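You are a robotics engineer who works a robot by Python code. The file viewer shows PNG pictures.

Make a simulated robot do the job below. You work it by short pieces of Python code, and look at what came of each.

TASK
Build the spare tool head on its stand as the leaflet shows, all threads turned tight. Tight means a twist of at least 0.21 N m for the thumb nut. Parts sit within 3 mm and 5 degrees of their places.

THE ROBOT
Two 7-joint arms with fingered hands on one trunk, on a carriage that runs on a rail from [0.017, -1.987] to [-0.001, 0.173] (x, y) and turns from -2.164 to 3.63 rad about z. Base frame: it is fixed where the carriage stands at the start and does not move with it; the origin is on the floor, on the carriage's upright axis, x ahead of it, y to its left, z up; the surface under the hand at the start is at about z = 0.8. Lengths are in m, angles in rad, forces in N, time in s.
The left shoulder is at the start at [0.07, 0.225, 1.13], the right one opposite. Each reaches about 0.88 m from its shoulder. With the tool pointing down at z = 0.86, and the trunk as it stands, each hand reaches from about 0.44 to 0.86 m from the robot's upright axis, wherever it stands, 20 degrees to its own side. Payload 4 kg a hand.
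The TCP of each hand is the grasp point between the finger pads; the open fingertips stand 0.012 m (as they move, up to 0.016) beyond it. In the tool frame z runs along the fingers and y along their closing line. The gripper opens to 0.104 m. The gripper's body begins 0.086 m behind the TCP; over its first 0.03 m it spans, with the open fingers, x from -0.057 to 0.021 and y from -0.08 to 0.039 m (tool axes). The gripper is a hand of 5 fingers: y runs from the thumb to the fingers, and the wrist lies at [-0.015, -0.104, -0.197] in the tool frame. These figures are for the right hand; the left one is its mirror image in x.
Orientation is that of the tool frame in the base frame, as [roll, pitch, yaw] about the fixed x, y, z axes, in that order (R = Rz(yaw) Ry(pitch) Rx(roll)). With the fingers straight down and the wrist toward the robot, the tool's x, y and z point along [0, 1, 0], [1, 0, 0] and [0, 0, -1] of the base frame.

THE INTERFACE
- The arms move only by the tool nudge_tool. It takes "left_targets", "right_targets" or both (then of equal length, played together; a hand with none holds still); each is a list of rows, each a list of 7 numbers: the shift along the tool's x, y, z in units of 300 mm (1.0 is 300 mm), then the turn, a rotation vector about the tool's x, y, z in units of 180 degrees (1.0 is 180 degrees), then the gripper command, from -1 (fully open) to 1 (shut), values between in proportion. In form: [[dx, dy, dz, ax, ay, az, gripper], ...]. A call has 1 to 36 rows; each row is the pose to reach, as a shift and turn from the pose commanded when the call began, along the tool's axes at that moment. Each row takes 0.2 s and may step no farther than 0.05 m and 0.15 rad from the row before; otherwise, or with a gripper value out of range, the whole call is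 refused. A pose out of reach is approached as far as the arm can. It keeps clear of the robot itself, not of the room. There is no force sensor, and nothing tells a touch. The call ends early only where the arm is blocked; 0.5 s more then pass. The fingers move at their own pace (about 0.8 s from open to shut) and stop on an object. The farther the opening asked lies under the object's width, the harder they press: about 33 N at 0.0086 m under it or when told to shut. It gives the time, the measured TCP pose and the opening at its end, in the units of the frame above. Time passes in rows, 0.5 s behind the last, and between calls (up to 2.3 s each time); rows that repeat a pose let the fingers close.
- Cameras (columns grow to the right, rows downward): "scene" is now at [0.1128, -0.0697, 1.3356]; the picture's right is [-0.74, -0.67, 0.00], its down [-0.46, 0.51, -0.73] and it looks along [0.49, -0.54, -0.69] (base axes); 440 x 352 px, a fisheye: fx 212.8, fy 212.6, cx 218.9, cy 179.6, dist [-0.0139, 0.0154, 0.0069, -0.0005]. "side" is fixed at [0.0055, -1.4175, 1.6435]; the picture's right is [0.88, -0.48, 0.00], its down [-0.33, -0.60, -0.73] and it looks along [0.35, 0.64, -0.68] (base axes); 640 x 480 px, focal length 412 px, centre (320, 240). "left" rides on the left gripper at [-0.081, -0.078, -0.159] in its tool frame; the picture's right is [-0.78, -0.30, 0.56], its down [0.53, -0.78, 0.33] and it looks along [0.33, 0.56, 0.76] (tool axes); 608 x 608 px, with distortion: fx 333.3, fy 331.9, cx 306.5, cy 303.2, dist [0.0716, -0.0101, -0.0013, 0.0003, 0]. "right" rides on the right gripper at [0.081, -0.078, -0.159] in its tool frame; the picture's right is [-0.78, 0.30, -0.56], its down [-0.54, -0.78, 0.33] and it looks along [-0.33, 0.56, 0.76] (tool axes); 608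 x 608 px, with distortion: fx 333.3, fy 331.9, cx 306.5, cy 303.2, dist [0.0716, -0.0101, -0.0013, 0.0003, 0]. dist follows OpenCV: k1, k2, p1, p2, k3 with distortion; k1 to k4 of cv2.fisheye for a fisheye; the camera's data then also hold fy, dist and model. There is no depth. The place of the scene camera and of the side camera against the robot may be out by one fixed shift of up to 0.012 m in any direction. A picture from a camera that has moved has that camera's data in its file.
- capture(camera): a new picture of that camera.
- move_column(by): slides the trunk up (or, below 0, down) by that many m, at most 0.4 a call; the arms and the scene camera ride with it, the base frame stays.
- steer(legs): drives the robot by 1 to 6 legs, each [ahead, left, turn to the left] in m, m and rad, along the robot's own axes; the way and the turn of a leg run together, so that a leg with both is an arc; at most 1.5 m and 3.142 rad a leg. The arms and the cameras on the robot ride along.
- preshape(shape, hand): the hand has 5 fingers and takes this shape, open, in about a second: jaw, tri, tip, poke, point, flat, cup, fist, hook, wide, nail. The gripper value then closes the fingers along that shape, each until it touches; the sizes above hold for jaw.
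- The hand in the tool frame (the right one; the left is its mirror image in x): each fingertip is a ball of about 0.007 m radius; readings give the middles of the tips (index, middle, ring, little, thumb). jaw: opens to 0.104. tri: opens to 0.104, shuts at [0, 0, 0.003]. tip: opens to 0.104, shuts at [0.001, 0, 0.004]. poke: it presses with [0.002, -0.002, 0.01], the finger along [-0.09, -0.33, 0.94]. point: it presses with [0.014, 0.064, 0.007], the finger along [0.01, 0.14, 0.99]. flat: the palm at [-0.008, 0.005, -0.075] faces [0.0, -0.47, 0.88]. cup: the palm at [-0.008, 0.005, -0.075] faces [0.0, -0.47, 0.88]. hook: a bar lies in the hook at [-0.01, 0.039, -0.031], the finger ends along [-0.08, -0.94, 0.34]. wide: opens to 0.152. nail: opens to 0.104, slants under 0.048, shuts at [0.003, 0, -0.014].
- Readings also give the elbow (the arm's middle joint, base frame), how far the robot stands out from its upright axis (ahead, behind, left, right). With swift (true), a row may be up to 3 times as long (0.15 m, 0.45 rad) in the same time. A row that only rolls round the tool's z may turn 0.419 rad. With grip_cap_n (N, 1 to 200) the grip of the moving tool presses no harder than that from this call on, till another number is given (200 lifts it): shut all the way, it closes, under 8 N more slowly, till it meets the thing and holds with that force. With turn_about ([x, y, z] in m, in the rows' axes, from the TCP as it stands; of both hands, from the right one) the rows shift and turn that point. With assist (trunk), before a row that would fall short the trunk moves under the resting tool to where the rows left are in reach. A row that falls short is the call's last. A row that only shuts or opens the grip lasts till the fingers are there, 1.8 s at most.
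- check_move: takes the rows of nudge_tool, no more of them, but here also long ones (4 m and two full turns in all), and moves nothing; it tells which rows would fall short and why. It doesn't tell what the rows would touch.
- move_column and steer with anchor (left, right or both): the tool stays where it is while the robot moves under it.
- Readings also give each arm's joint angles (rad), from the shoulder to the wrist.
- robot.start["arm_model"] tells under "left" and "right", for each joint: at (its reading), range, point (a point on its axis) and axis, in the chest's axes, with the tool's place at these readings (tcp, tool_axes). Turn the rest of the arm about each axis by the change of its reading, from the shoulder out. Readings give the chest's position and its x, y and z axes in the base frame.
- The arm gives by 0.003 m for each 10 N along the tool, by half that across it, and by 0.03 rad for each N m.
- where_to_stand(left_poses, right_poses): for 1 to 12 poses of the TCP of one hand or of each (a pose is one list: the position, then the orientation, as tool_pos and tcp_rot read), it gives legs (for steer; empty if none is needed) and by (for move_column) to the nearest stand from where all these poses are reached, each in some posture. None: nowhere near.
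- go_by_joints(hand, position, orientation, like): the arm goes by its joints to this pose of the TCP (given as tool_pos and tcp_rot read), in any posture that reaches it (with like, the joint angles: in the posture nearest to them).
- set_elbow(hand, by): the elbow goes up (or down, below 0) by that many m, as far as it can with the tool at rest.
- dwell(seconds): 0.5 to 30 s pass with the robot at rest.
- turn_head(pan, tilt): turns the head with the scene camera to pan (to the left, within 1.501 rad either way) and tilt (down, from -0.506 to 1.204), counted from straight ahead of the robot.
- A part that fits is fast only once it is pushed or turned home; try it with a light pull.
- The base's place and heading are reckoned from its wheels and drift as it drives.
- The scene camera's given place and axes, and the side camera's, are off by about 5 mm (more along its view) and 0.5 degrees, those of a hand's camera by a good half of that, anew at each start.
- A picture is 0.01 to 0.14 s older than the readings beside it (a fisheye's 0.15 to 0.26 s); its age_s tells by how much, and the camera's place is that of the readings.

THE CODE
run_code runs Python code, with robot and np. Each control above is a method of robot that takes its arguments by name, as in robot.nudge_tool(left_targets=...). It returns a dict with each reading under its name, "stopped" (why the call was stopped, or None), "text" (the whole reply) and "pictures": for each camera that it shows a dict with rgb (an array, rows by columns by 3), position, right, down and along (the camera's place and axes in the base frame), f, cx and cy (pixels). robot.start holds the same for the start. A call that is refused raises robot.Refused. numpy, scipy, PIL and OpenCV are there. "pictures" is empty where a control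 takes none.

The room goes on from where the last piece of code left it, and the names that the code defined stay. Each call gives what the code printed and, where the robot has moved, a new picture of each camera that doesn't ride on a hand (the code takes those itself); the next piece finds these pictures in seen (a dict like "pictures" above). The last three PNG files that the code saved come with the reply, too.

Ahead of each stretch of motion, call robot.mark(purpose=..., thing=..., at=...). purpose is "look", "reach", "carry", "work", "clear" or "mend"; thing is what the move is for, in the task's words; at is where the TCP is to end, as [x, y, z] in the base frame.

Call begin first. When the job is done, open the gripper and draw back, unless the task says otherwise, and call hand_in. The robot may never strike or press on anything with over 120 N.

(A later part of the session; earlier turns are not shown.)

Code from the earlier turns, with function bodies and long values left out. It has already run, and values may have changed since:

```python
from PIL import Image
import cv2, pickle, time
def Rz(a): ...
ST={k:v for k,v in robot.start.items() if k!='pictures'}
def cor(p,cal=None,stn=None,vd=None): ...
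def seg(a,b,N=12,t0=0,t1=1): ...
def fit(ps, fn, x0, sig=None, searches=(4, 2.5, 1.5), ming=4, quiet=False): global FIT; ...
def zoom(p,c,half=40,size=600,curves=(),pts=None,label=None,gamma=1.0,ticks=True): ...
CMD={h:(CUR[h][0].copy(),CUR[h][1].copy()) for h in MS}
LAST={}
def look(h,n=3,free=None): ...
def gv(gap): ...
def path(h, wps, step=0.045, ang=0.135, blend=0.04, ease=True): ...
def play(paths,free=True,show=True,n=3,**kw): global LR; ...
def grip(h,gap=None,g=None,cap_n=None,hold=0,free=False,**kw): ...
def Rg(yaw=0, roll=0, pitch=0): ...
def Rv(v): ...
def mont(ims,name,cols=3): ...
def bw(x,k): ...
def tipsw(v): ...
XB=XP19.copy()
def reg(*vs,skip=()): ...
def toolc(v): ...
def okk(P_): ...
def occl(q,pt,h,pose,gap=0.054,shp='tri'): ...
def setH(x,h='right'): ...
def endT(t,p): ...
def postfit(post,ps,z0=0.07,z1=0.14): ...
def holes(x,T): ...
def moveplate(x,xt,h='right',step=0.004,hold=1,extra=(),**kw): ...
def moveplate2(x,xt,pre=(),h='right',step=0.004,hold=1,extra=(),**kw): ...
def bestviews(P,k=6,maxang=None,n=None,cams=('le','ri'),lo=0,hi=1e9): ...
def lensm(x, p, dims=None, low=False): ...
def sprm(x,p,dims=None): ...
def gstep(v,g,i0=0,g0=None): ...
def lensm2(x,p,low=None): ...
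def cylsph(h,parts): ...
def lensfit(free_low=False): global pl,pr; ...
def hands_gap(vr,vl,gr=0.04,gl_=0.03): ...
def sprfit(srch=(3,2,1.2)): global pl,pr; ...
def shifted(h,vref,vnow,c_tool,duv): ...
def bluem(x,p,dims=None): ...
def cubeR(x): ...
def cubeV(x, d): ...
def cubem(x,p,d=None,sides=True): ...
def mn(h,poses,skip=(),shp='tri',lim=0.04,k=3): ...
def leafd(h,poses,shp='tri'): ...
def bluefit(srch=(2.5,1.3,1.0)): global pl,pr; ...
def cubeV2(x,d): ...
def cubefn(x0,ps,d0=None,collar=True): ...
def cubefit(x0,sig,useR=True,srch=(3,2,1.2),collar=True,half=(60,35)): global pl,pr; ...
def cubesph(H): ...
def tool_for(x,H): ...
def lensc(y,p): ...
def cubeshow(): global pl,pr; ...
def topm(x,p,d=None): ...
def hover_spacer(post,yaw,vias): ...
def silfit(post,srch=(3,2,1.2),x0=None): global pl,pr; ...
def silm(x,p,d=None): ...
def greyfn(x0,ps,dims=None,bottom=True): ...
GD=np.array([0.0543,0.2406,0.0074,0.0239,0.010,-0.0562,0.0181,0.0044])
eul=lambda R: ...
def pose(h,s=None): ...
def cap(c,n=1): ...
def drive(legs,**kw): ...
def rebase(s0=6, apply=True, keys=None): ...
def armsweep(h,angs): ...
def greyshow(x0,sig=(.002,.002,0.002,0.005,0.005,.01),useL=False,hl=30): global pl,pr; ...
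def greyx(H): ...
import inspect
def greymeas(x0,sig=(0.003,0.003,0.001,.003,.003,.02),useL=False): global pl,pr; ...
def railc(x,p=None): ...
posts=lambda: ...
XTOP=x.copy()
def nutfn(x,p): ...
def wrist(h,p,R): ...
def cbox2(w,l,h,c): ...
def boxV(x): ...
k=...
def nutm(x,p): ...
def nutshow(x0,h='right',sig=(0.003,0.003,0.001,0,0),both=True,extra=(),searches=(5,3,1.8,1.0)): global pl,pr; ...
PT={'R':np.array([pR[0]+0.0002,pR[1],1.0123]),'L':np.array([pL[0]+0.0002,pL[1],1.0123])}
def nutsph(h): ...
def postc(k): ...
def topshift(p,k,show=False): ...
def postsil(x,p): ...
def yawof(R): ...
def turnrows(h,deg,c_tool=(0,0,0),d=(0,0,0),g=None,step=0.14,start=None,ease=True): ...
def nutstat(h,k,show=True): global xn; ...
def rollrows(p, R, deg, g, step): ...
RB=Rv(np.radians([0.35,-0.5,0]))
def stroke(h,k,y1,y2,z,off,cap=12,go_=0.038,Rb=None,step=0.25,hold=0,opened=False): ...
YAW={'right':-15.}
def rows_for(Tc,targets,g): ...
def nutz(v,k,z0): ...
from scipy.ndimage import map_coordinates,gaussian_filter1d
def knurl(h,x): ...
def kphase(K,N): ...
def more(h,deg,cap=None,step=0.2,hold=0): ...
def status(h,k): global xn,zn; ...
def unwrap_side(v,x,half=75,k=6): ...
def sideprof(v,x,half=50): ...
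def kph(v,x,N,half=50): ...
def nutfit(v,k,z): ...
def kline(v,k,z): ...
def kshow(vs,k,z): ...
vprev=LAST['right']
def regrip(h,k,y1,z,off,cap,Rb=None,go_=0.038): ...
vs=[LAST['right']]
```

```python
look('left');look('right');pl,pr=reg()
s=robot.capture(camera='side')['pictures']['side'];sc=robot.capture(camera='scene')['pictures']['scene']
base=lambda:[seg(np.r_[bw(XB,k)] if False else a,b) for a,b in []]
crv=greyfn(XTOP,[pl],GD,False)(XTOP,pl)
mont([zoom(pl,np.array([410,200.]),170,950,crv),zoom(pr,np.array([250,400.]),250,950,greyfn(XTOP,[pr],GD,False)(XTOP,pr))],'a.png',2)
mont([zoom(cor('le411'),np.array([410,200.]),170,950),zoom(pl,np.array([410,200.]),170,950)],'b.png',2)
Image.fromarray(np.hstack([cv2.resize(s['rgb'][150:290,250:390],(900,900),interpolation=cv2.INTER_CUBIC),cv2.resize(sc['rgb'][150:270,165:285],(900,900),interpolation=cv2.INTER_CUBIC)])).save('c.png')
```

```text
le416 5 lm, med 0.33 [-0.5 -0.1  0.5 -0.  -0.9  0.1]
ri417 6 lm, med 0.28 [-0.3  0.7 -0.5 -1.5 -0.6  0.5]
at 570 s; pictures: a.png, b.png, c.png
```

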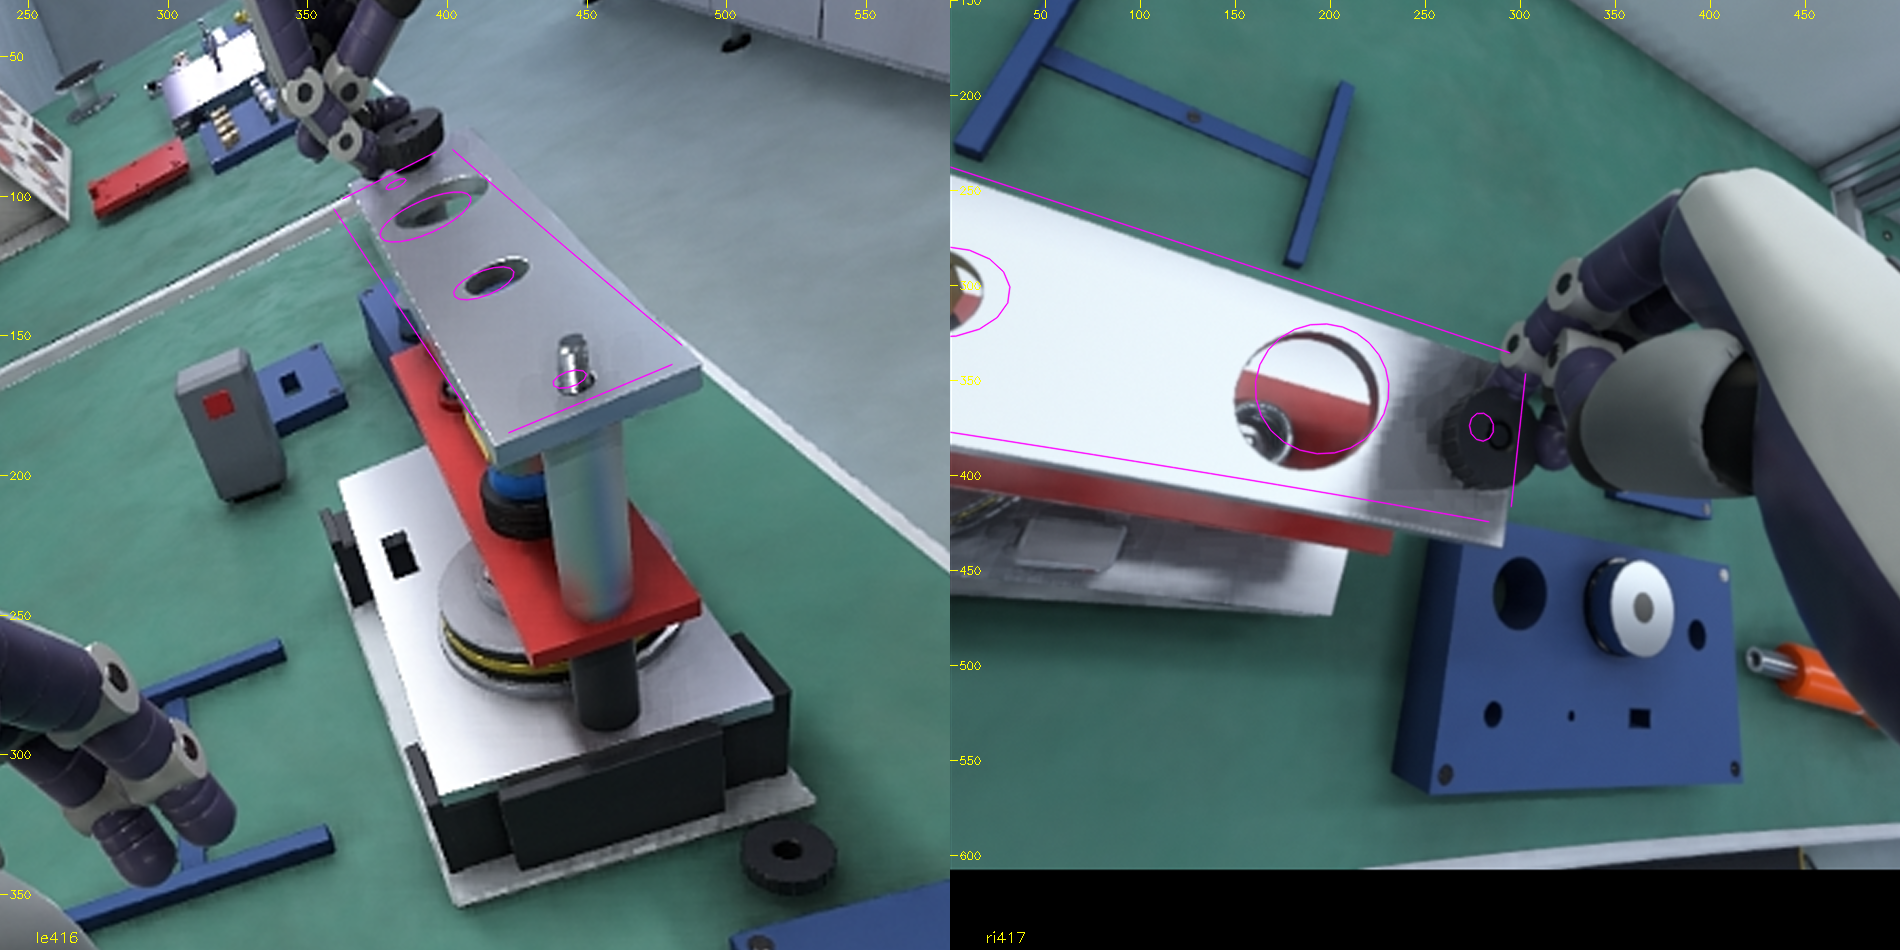

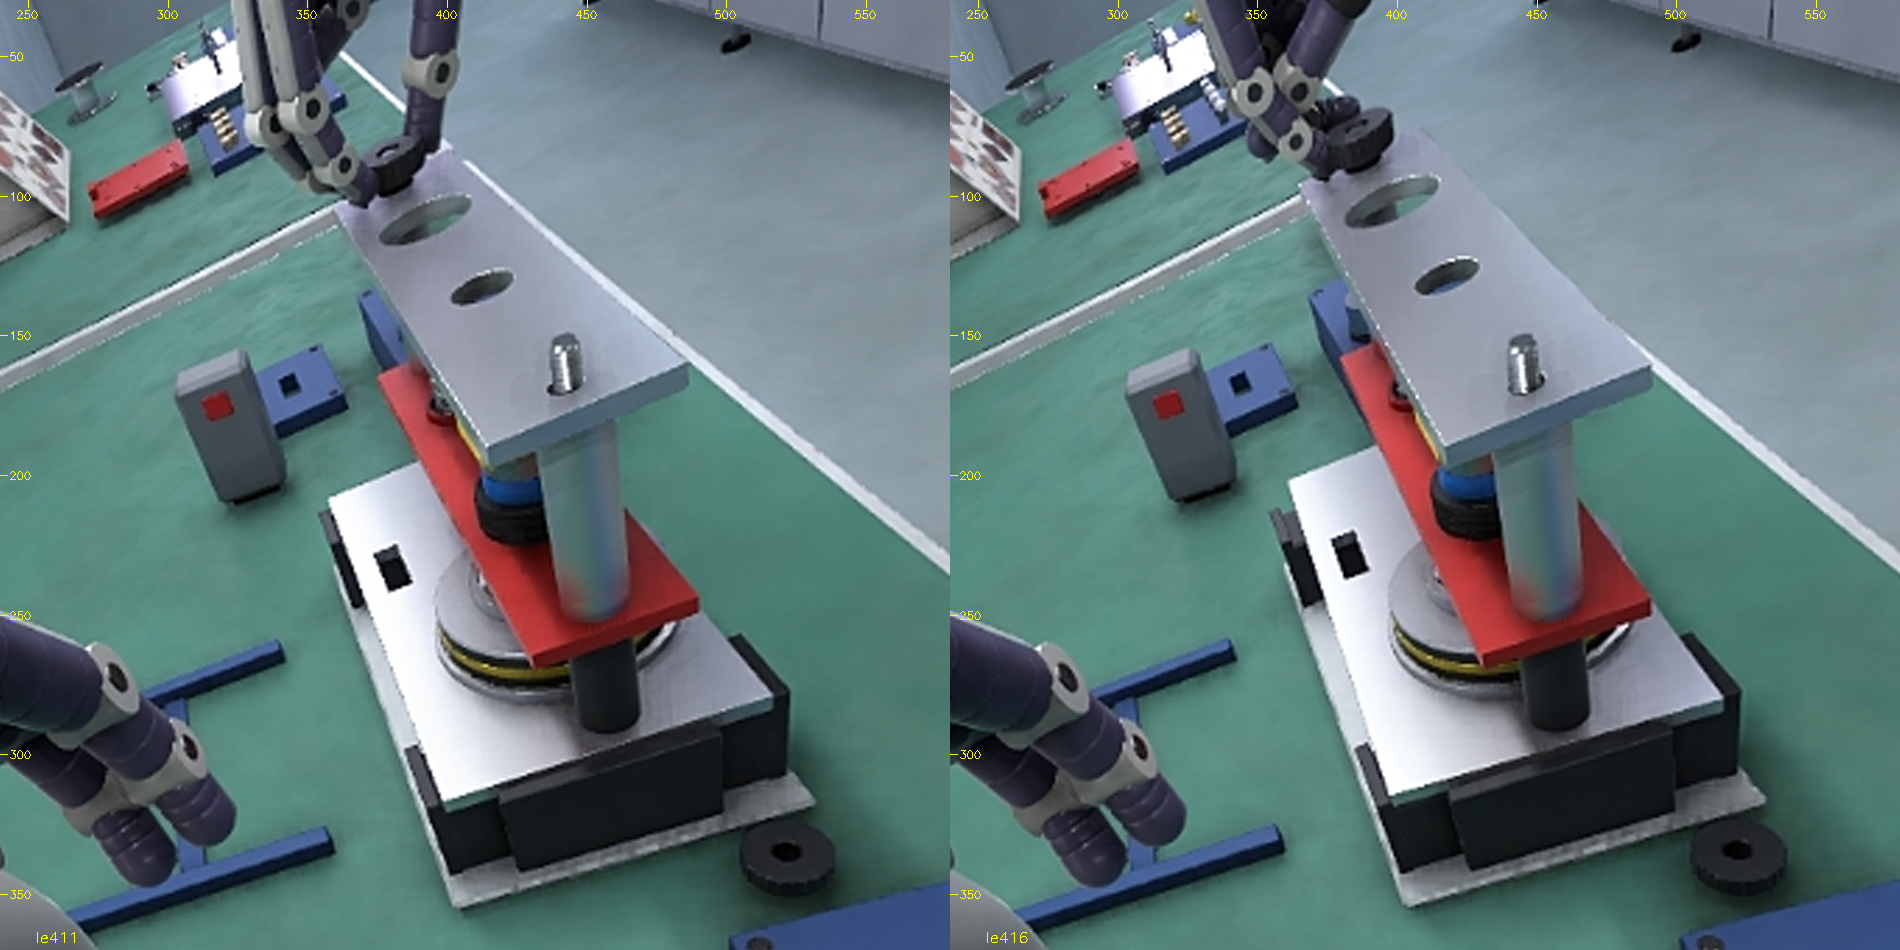

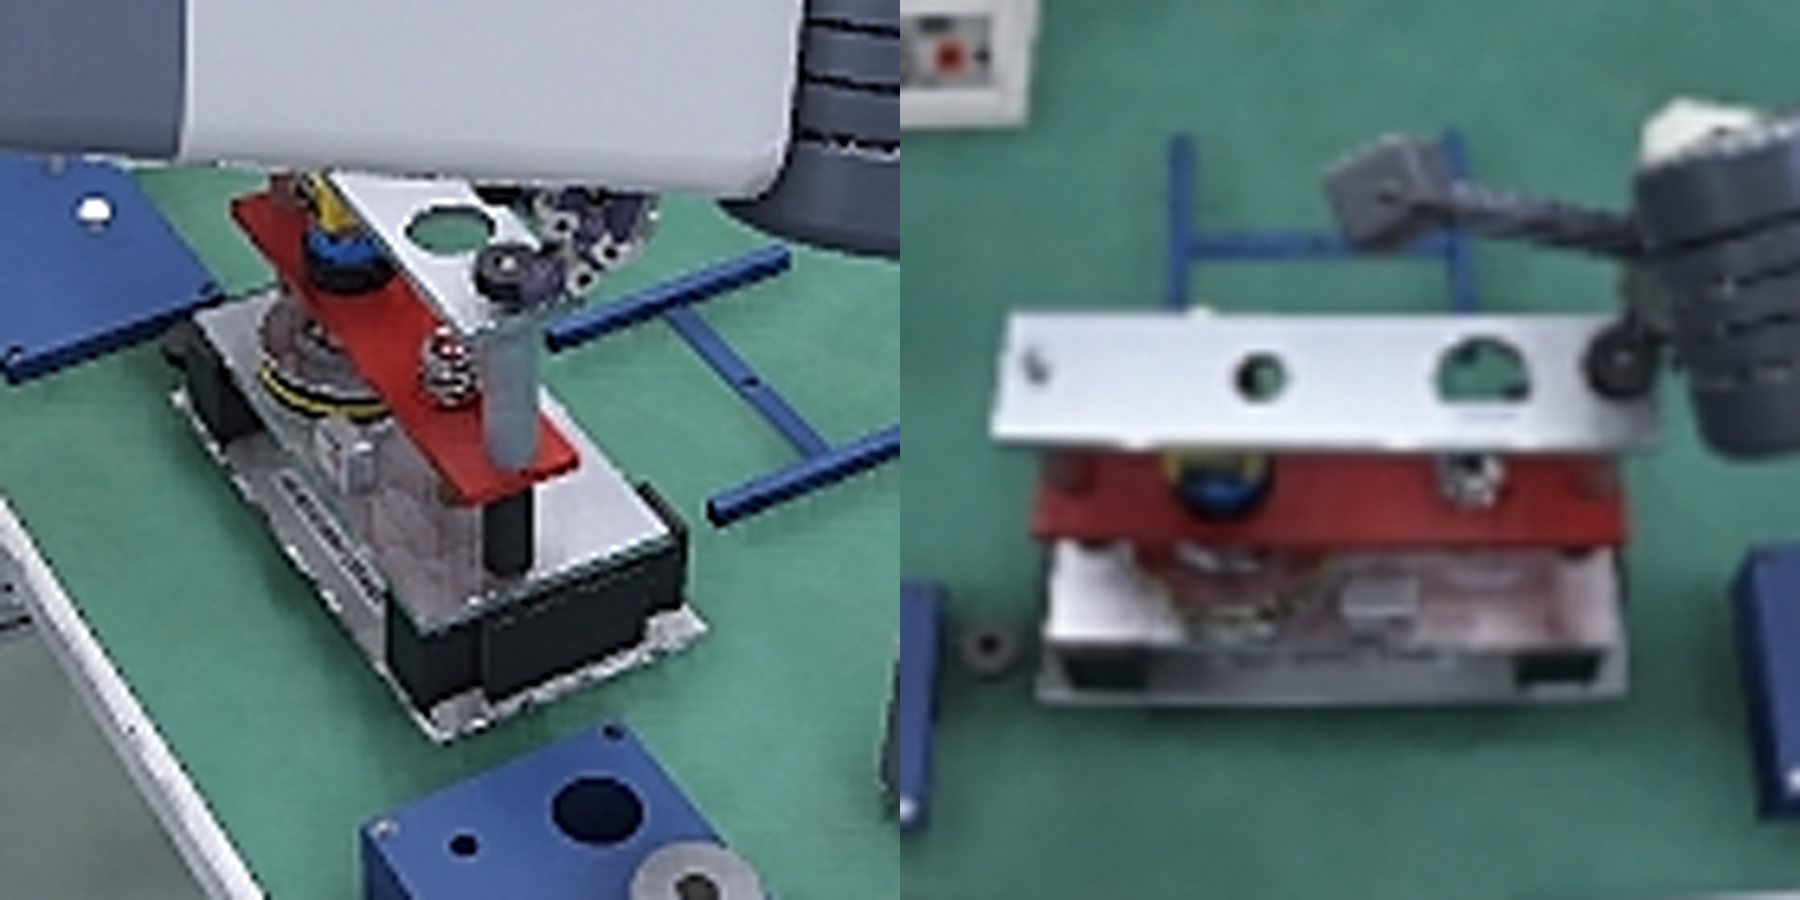

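```python
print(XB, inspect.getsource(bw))
BC=np.array([0.4439,-0.5964,0.8578])
def asm(x,P): return (np.asarray(P)-BC)@Rv(x[3:6]).T+BC+x[:3]
def asmfn(x,p):
    o=[asm(x,c) for c in greyfn(XTOP,[p],GD,False)(np.r_[XTOP[:3],0,0,XTOP[5]],p)]
    Q=Rz(0.45);B=lambda a,b:BC+Q@np.array([a,b,0])
    o+=[asm(x,seg(B(s*0.06,-0.1222),B(s*0.06,0.1222),30,0.02,0.98)) for s in(1,-1)]+[asm(x,seg(B(-0.06,s*0.1222),B(0.06,s*0.1222),16,0.03,0.97)) for s in(1,-1)]
    return o
xa=np.array([-0.002,0.0,0.004,-0.03,-0.015,-0.02])
xa=fit([pl,pr],asmfn,xa,[.004,.004,.004,.04,.04,.04],searches=(8,6,4,2.5,1.5));print(np.round(xa[:3]*1000,1),np.round(np.degrees(xa[3:]),2))
Q=Rz(0.45)
for n,(a,b) in dict(FL=(-1,1),BL=(1,1),FR=(-1,-1),BR=(1,-1)).items():
    P=BC+Q@np.array([a*0.06,b*0.1222,-0.007]);print(n,'bottom corner moved',np.round((asm(xa,P)-P)*1000,1))
P=np.r_[PT['R'][:2],1.009];print('nut moved',np.round((asm(xa,P)-P)*1000,1),'tips',np.round((tipsw(pr['name'])-asm(xa,P))*1000,1))
mont([zoom(pl,np.array([430,220.]),150,950,asmfn(xa,pl)),zoom(pr,np.array([180,400.]),180,950,asmfn(xa,pr))],'a.png',2)
```

```text
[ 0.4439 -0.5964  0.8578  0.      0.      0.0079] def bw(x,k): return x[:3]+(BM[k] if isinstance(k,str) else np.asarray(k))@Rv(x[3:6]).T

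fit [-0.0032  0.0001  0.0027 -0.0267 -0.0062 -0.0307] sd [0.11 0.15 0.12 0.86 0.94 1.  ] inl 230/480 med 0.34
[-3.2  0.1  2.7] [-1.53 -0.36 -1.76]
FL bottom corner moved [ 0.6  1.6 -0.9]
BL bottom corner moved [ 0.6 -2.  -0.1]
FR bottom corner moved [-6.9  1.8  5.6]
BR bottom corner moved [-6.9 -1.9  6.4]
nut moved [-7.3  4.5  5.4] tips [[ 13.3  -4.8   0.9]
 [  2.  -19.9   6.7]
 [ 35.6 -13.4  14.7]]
at 570 s; pictures: a.png
```

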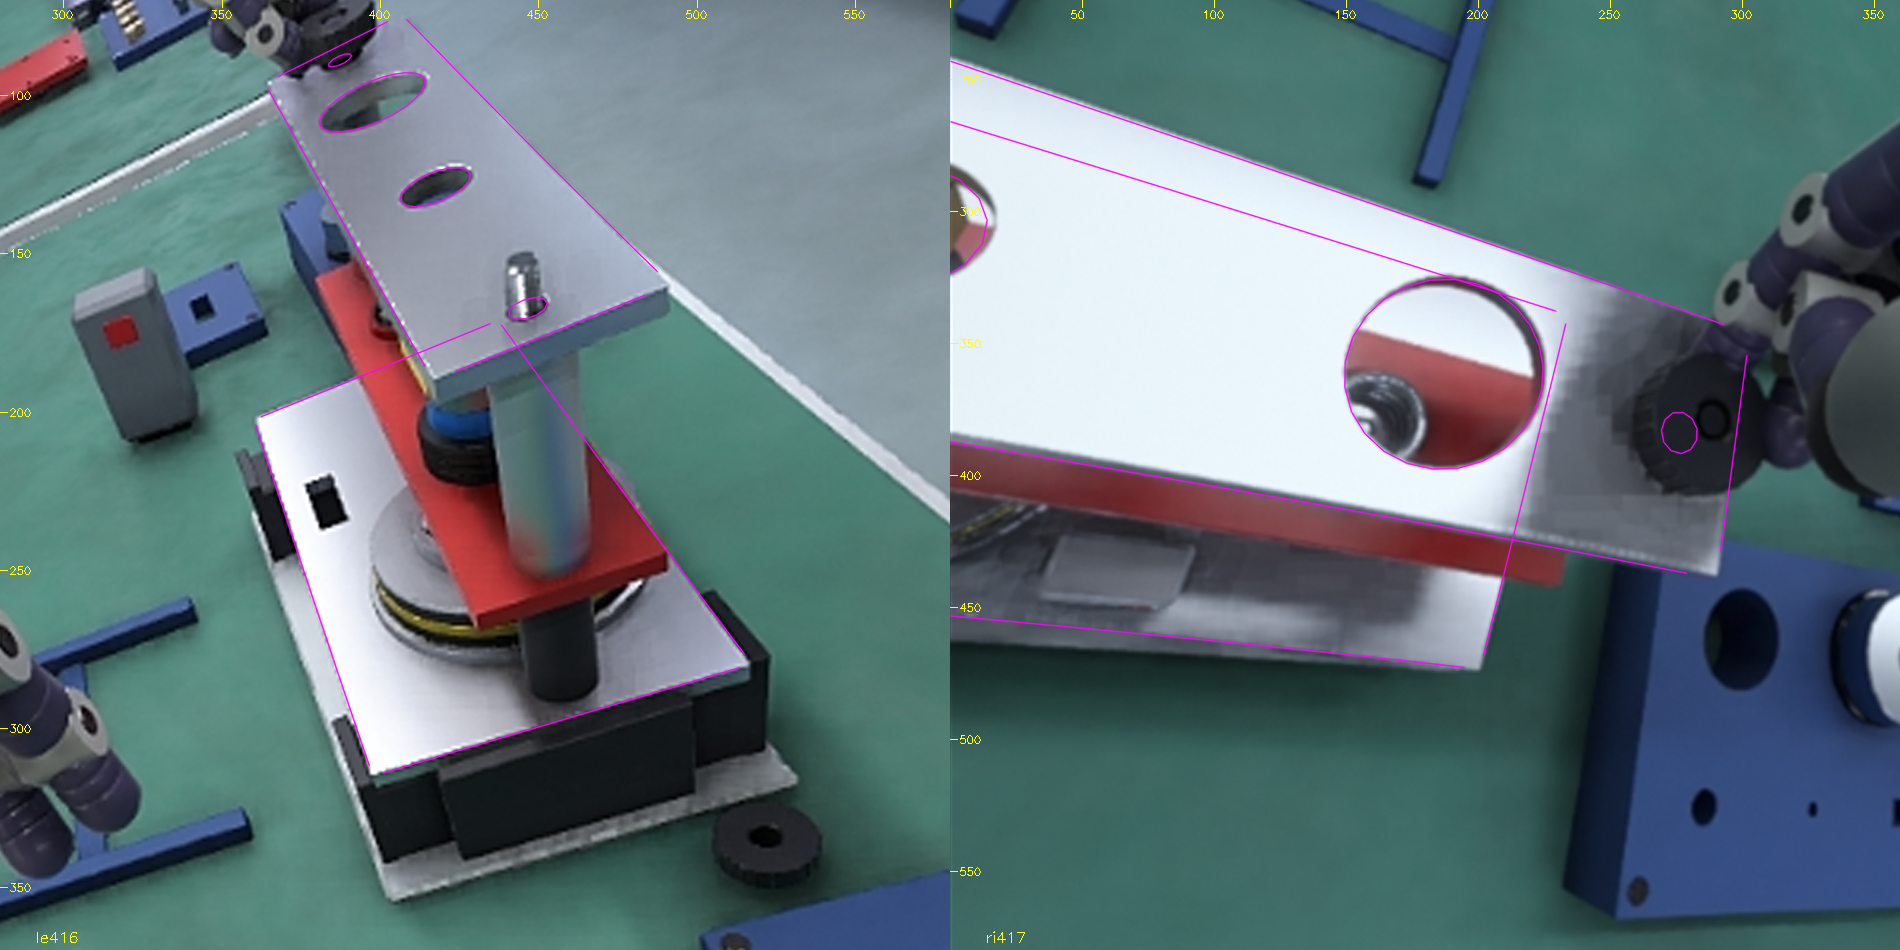

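```python
robot.mark(purpose='mend',thing='tool head on its stand',at=[0.45,-0.718,1.045])
p,R=CMD['right']
D=[(0.003,-0.003,0),(0.007,-0.007,0.001),(0.011,-0.011,0.002),(0.015,-0.014,0.006),(0.018,-0.016,0.016),(0.018,-0.016,0.032)]
v=[(p+np.array(d),R,1.0) for d in D]
if okk({'right':v}):
    play({'right':v},free=True,grip_cap_n=8);print(ST['right_fingertips'])
    look('left');pl,pr=reg()
    xa=fit([pl,pr],asmfn,xa,[.004,.004,.004,.04,.04,.04],searches=(10,8,6,4,2.5,1.5));print(np.round(xa[:3]*1000,1),np.round(np.degrees(xa[3:]),2))
    def corners(xa):
        for n,(a,b) in dict(FL=(-1,1),BL=(1,1),FR=(-1,-1),BR=(1,-1)).items():
            P=BC+Rz(0.45)@np.array([a*0.06,b*0.1222,-0.007]);print(n,np.round((asm(xa,P)-P)*1000,1),end=' ')
        P=np.r_[PT['R'][:2],1.009];print('nut moved',np.round((asm(xa,P)-P)*1000,1))
    corners(xa)
    mont([zoom(pl,np.array([410,190.]),180,950,asmfn(xa,pl)),zoom(pr,np.array([200,400.]),200,950,asmfn(xa,pr))],'a.png',2)
```

```text
every row is in reach
right ri418 t 571.6 p [ 0.454  -0.7192  1.0437] rot [ -0.35  -0.02 -13.13] meas-cmd [ 1.7  0.6 -0.9] [ 0.01 -0.44 -0.13] gap 0.0 chest z 1.3174
[[0.0069, -0.0049, 0.0011], [-0.0102, -0.0072, -0.0024], [-0.0255, -0.0037, -0.0661], [-0.0361, -0.0051, -0.0711], [0.0009, 0.0092, -0.0041]]
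le419 7 lm, med 0.60 [-0.1 -0.5  0.3  1.1 -0.3 -0.4]
ri418 7 lm, med 0.29 [-0.7  0.1 -0.1  0.1 -1.6 -0. ]
fit [-0.0026 -0.      0.0021 -0.026  -0.0022 -0.0289] sd [0.09 0.16 0.11 0.91 0.81 0.87] inl 262/480 med 0.25
[-2.6 -0.   2.1] [-1.49 -0.12 -1.65]
FL [ 1.   1.4 -1.2] BL [ 0.9 -2.  -0.9] FR [-6.1  1.6  5.2] BR [-6.1 -1.9  5.4] nut moved [-5.9  4.2  4.8]
at 572 s; pictures: scene, side, a.png
```

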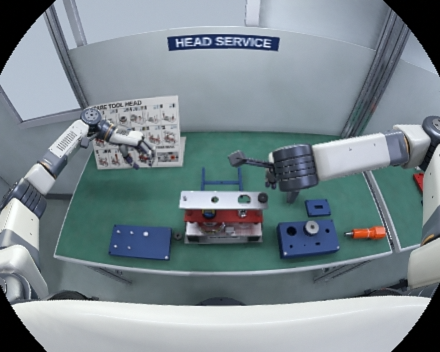

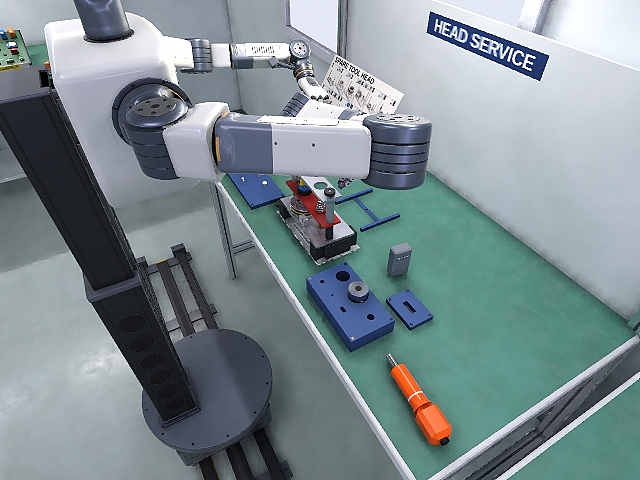

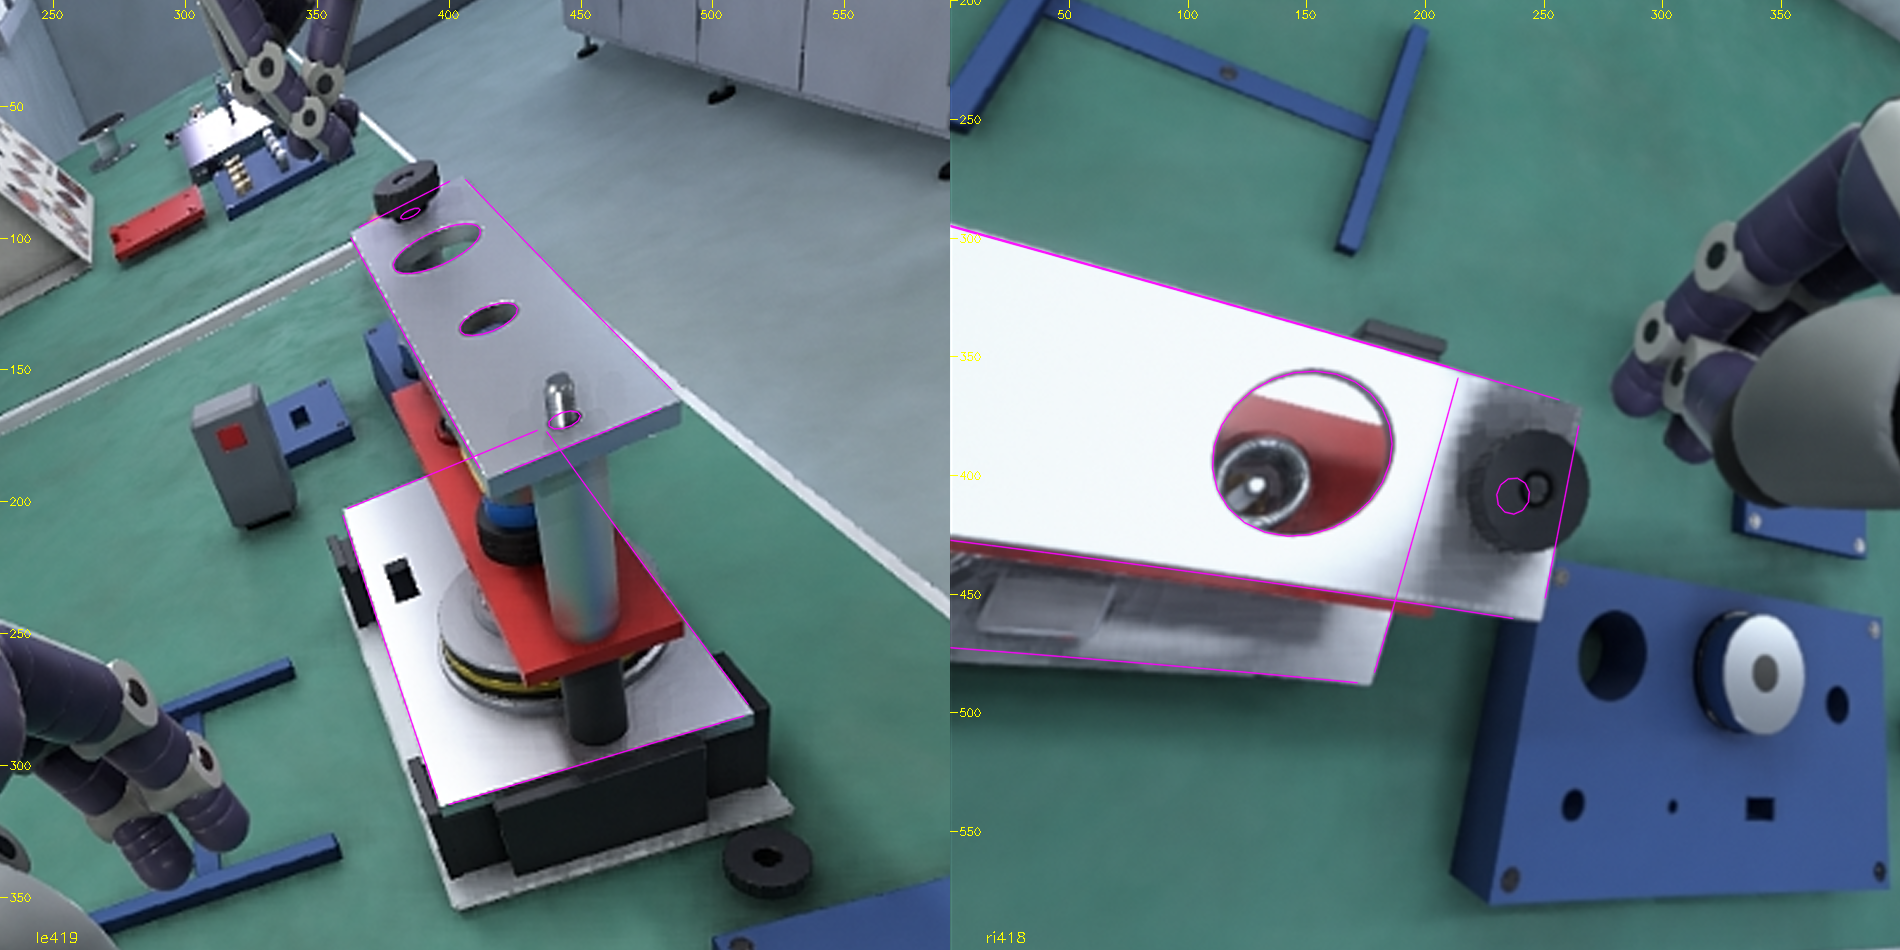

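```python
g40=gv(0.040);grip('right',g=g40,cap_n=22,free=True)
t=np.array(ST['right_fingertips'])
if t[4][1]<-0.024 and t[0][1]>0.023 and t[1][1]>0.023:
    N1=asm(xa,np.r_[PT['R'][:2],1.0140]);Rt=Rv(np.radians([-0.7,0,0]))@Rg(-5);pg=N1+[0,0,-0.0012]
    robot.mark(purpose='mend',thing='tool head on its stand',at=[float(a) for a in pg])
    v=path('right',[(pg+[0,0,0.022],Rt,None,0.014),(pg+[0,0,0.011],Rt,None,0.011)],blend=0.005)
    if okk({'right':v}):
        play({'right':v},free=True)
        xn=nutshow(np.r_[N1,0,0.026],sig=(0.003,0.003,0.001,0.02,0.02))
```

```text
right ri420 t 576.8 p [ 0.4538 -0.7183  1.0434] rot [ -0.36   0.03 -12.98] meas-cmd [ 1.5  1.5 -1.2] [ 0.   -0.39  0.02] gap 0.0172 chest z 1.3174
 tips [[0.0055, -0.0031, -0.0047], [-0.0105, 0.002, -0.0074], [-0.0249, -0.0063, -0.0565], [-0.0367, -0.0082, -0.0626], [0.0008, 0.0074, -0.0073]]
at 578 s; pictures: scene, side
```

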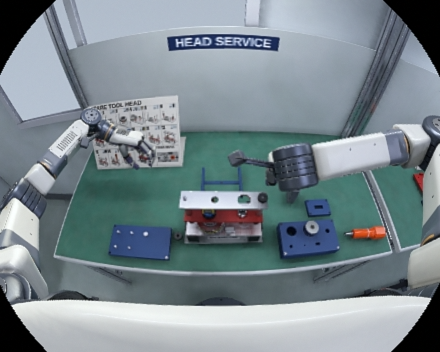

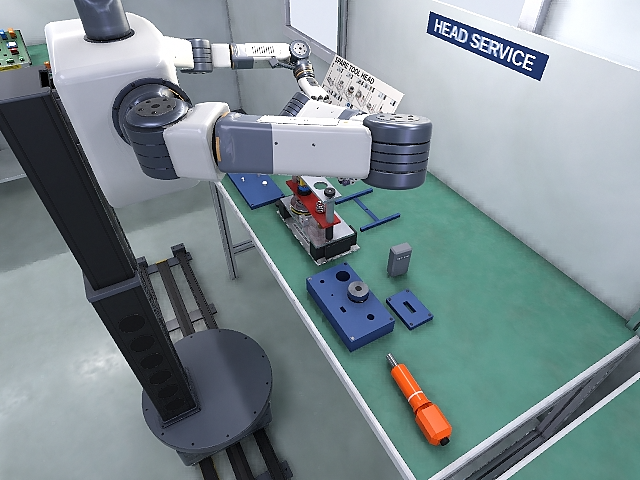

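```python
pr=cor(LAST['right']);tc,Rc=toolc(LAST['right']);look('left');pl=cor(LAST['left'])
im0=[zoom(pr,tc+[0,0,0.015],80,700,gamma=0.7),zoom(pl,tc+[0,0,0.015],35,700,gamma=0.7)]
p,R=CMD['right'];v=[(p+[0,0,0.012],R,g40),(p+[0,0,0.028],R,g40),(p+[0,0,0.028],R,-1.0)]
play({'right':v},free=True,grip_cap_n=200);print(ST['right_fingertips'])
pr=cor(LAST['right']);tc,Rc=toolc(LAST['right'])
mont(im0+[zoom(pr,tc+[0,0,0.015],120,700,gamma=0.7)],'a.png',3)
```

```text
right ri422 t 587.3 p [ 0.4528 -0.7192  1.073 ] rot [ -0.3    0.14 -12.96] meas-cmd [0.5 0.6 0.4] [ 0.09 -0.3   0.04] gap 0.0979 chest z 1.3169
[[0.0091, 0.058, 0.0031], [-0.0085, 0.0589, 0.0038], [-0.0249, -0.0063, -0.0565], [-0.0367, -0.0082, -0.0626], [-0.0003, -0.0593, 0.0018]]
at 589 s; pictures: scene, side, a.png
```

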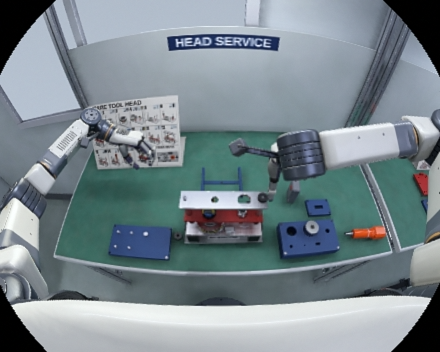

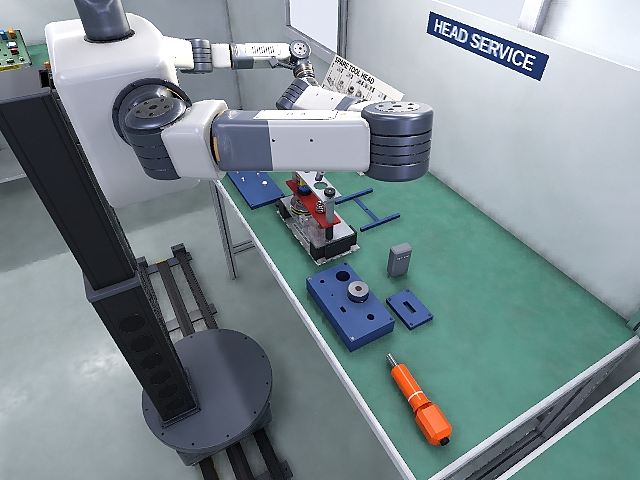

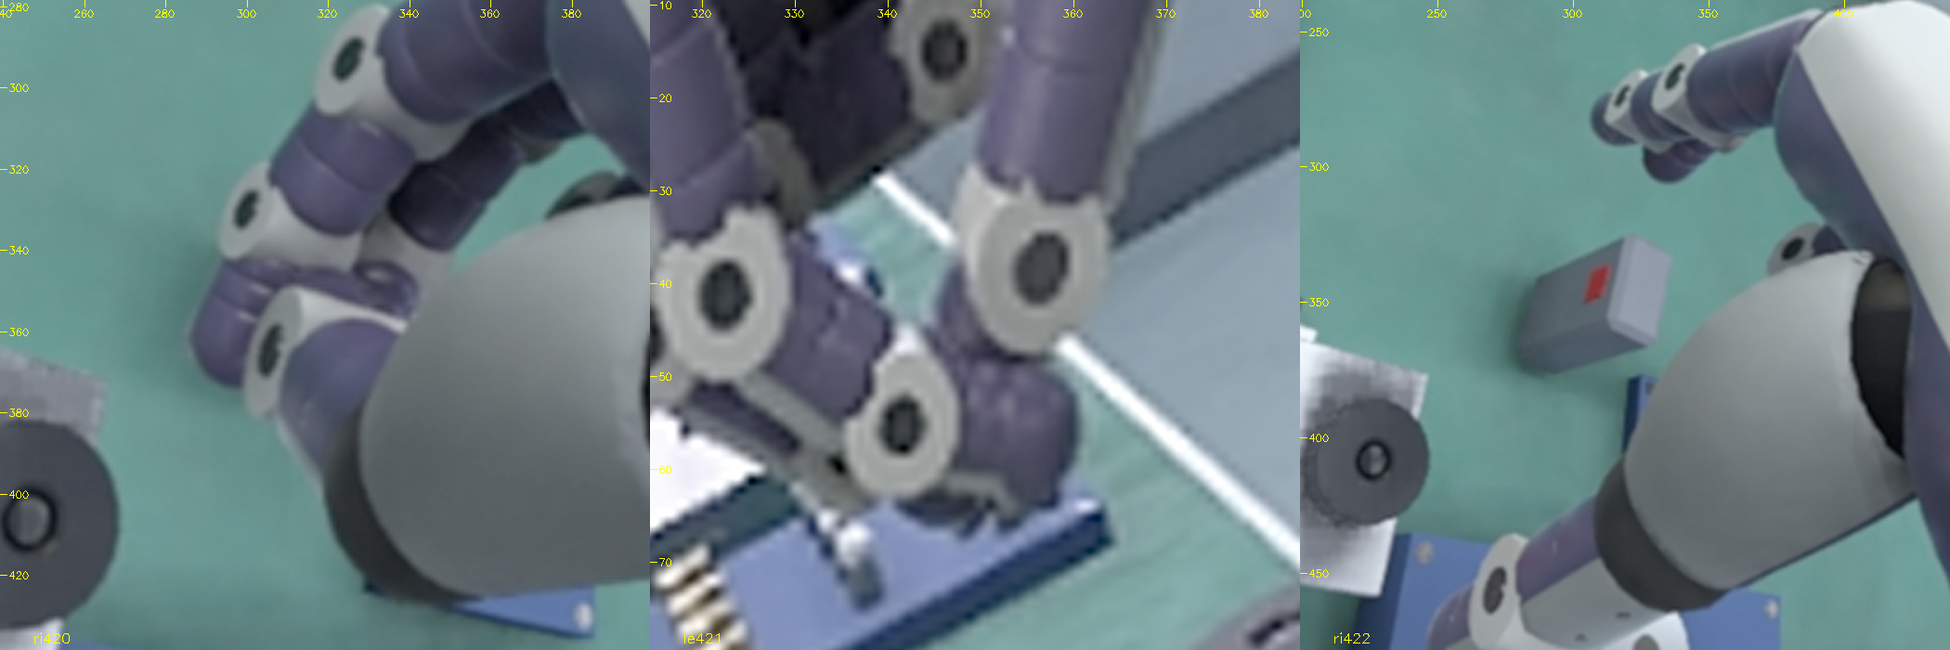

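```python
N1=asm(xa,np.r_[PT['R'][:2],1.0140]);Rt=Rv(np.radians([-0.7,0,0]))@Rg(-5);pg=N1+[0,0,-0.0012]
robot.mark(purpose='mend',thing='tool head on its stand',at=[float(a) for a in pg])
v=gstep(path('right',[(pg+[0.002,-0.002,0.030],Rt,None,0.016),(pg+[0,0,0.013],Rt,None,0.009)],blend=0.008),g40,0)
if okk({'right':v}):
    play({'right':v},free=True,grip_cap_n=22)
    xn=nutshow(np.r_[N1,0,0.026],sig=(0.003,0.003,0.001,0.02,0.02));print(xn[:3]-N1)
```

```text
every row is in reach
right ri423 t 591.6 p [ 0.4313 -0.7004  1.0308] rot [-0.76 -0.11 -5.  ] meas-cmd [ 2.9 -1.4  0.5] [ 0.02 -0.34  0.04] gap 0.04 chest z 1.3151
le424 6 lm, med 0.20 [-0.4 -0.8  0.3  1.  -0.6 -0.6]
ri423 5 lm, med 0.34 [-0.6  0.3 -0.4 -1.2 -1.1  0.9]
fit [ 0.4287 -0.6996  1.0189 -0.008   0.0274] sd [ 0.18  0.22  0.19 15.19 13.39] inl 78/112 med 0.32
nut in hand [ 0.2 -1.7 11.5] tilt [-0.46  1.57] tips [[0.007, 0.027, 0.0037], [-0.009, 0.027, 0.0028], [0.0002, -0.0273, 0.0019]]
[-0.0002 -0.0012  0.0001]
at 592 s; pictures: scene, side, a.png
```

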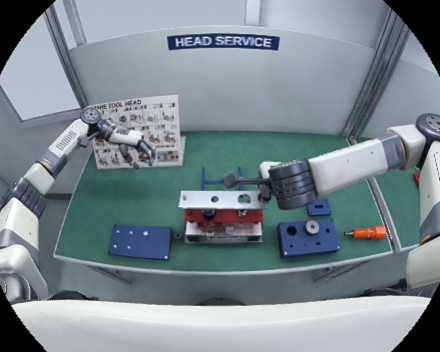

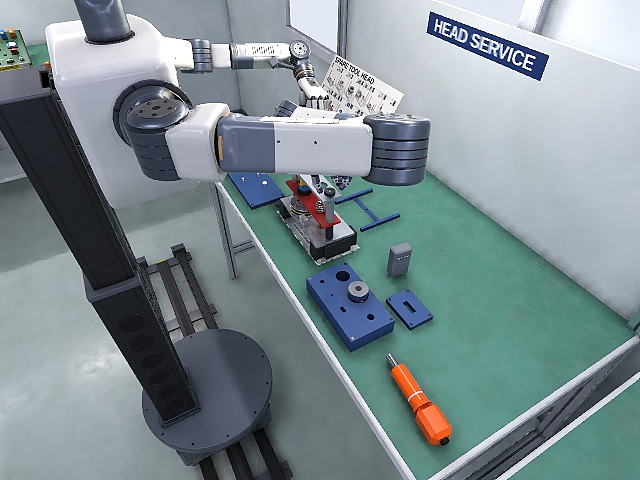

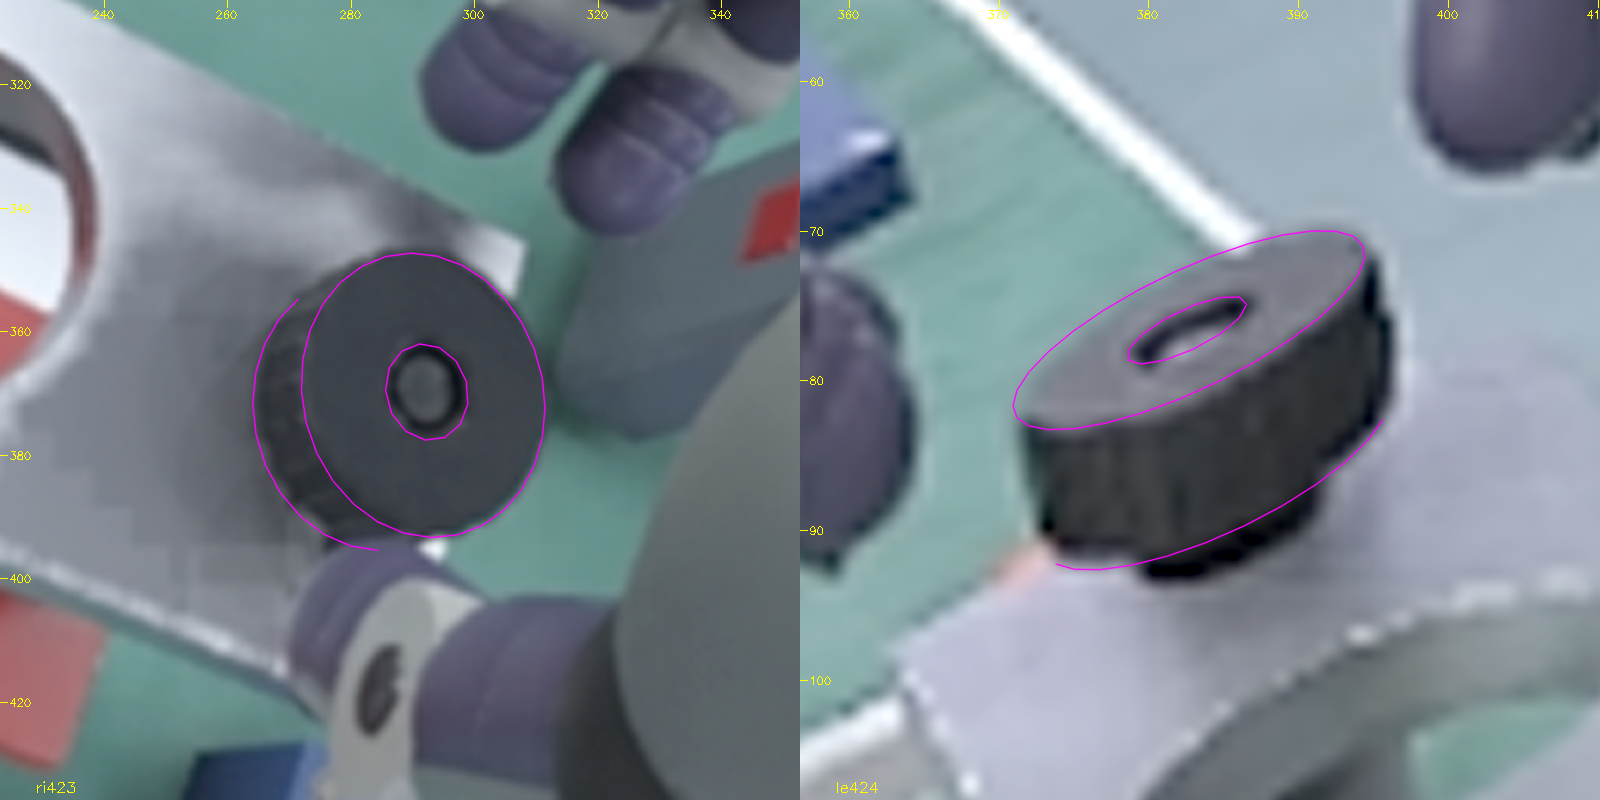

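```python
p,R=CMD['right'];d=R@np.array([0.0002,-0.0017,0.0]);p1=p+d+[0,0,-0.0130]
v=[(p+d+[0,0,-0.007],R,g40),(p1,R,g40),(p1,R,g40),(p1,R,1.0)]
v+=[(p1+np.array(dd),Rz(a)@R,1.0) for dd,a in(((0.0005,0,0.002),0),((0.0025,0,0.003),0.5),((0.005,0,0.003),1.1),((0.007,-0.0005,0.003),1.6))]
play({'right':v},free=False,grip_cap_n=22);print(ST['right_fingertips'])
def asmlook(x0,show=True,searches=(8,6,4,2.5,1.5)):
    global pl,pr
    look('left');look('right');pl,pr=reg()
    x=fit([pl,pr],asmfn,x0,[.004,.004,.004,.04,.04,.04],searches=searches);print(np.round(x[:3]*1000,1),np.round(np.degrees(x[3:]),2));corners(x)
    if show: mont([zoom(pl,np.array([410,190.]),180,950,asmfn(x,pl)),zoom(pr,np.array([200,400.]),200,950,asmfn(x,pr))],'a.png',2)
    return x
x0=xa.copy();x0[0]*=0.3;x0[5]*=0.3;xa=asmlook(x0)
```

```text
right ri425 t 594.9 p [ 0.4349 -0.6994  1.0175] rot [-0.88 -0.28 -3.44] meas-cmd [ 1.1 -0.2 -2.8] [-0.1  -0.51  0.  ] gap 0.0169 chest z 1.3151
[[0.0095, 0.0134, 0.0041], [-0.0093, 0.0167, 0.0042], [-0.0254, -0.0053, -0.0645], [-0.036, -0.0062, -0.0704], [0.0011, -0.0174, 0.002]]
le426 10 lm, med 1.01 [-0.4 -0.3  0.   0.3 -0.4 -0.2]
ri427 6 lm, med 0.30 [-0.4  0.1 -0.  -0.5 -0.3  0.3]
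fit [ 0.0003  0.0001  0.0025 -0.0209 -0.0014 -0.0011] sd [0.11 0.16 0.09 0.97 0.86 0.82] inl 251/480 med 0.23
[0.3 0.1 2.5] [-1.2  -0.08 -0.06]
FL [ 0.5 -0.  -0.1] BL [ 0.5 -0.2  0. ] FR [0.2 0.  5. ] BR [ 0.2 -0.1  5.2] nut moved [-0.   3.3  4.7]
at 595 s; pictures: scene, side, a.png
```

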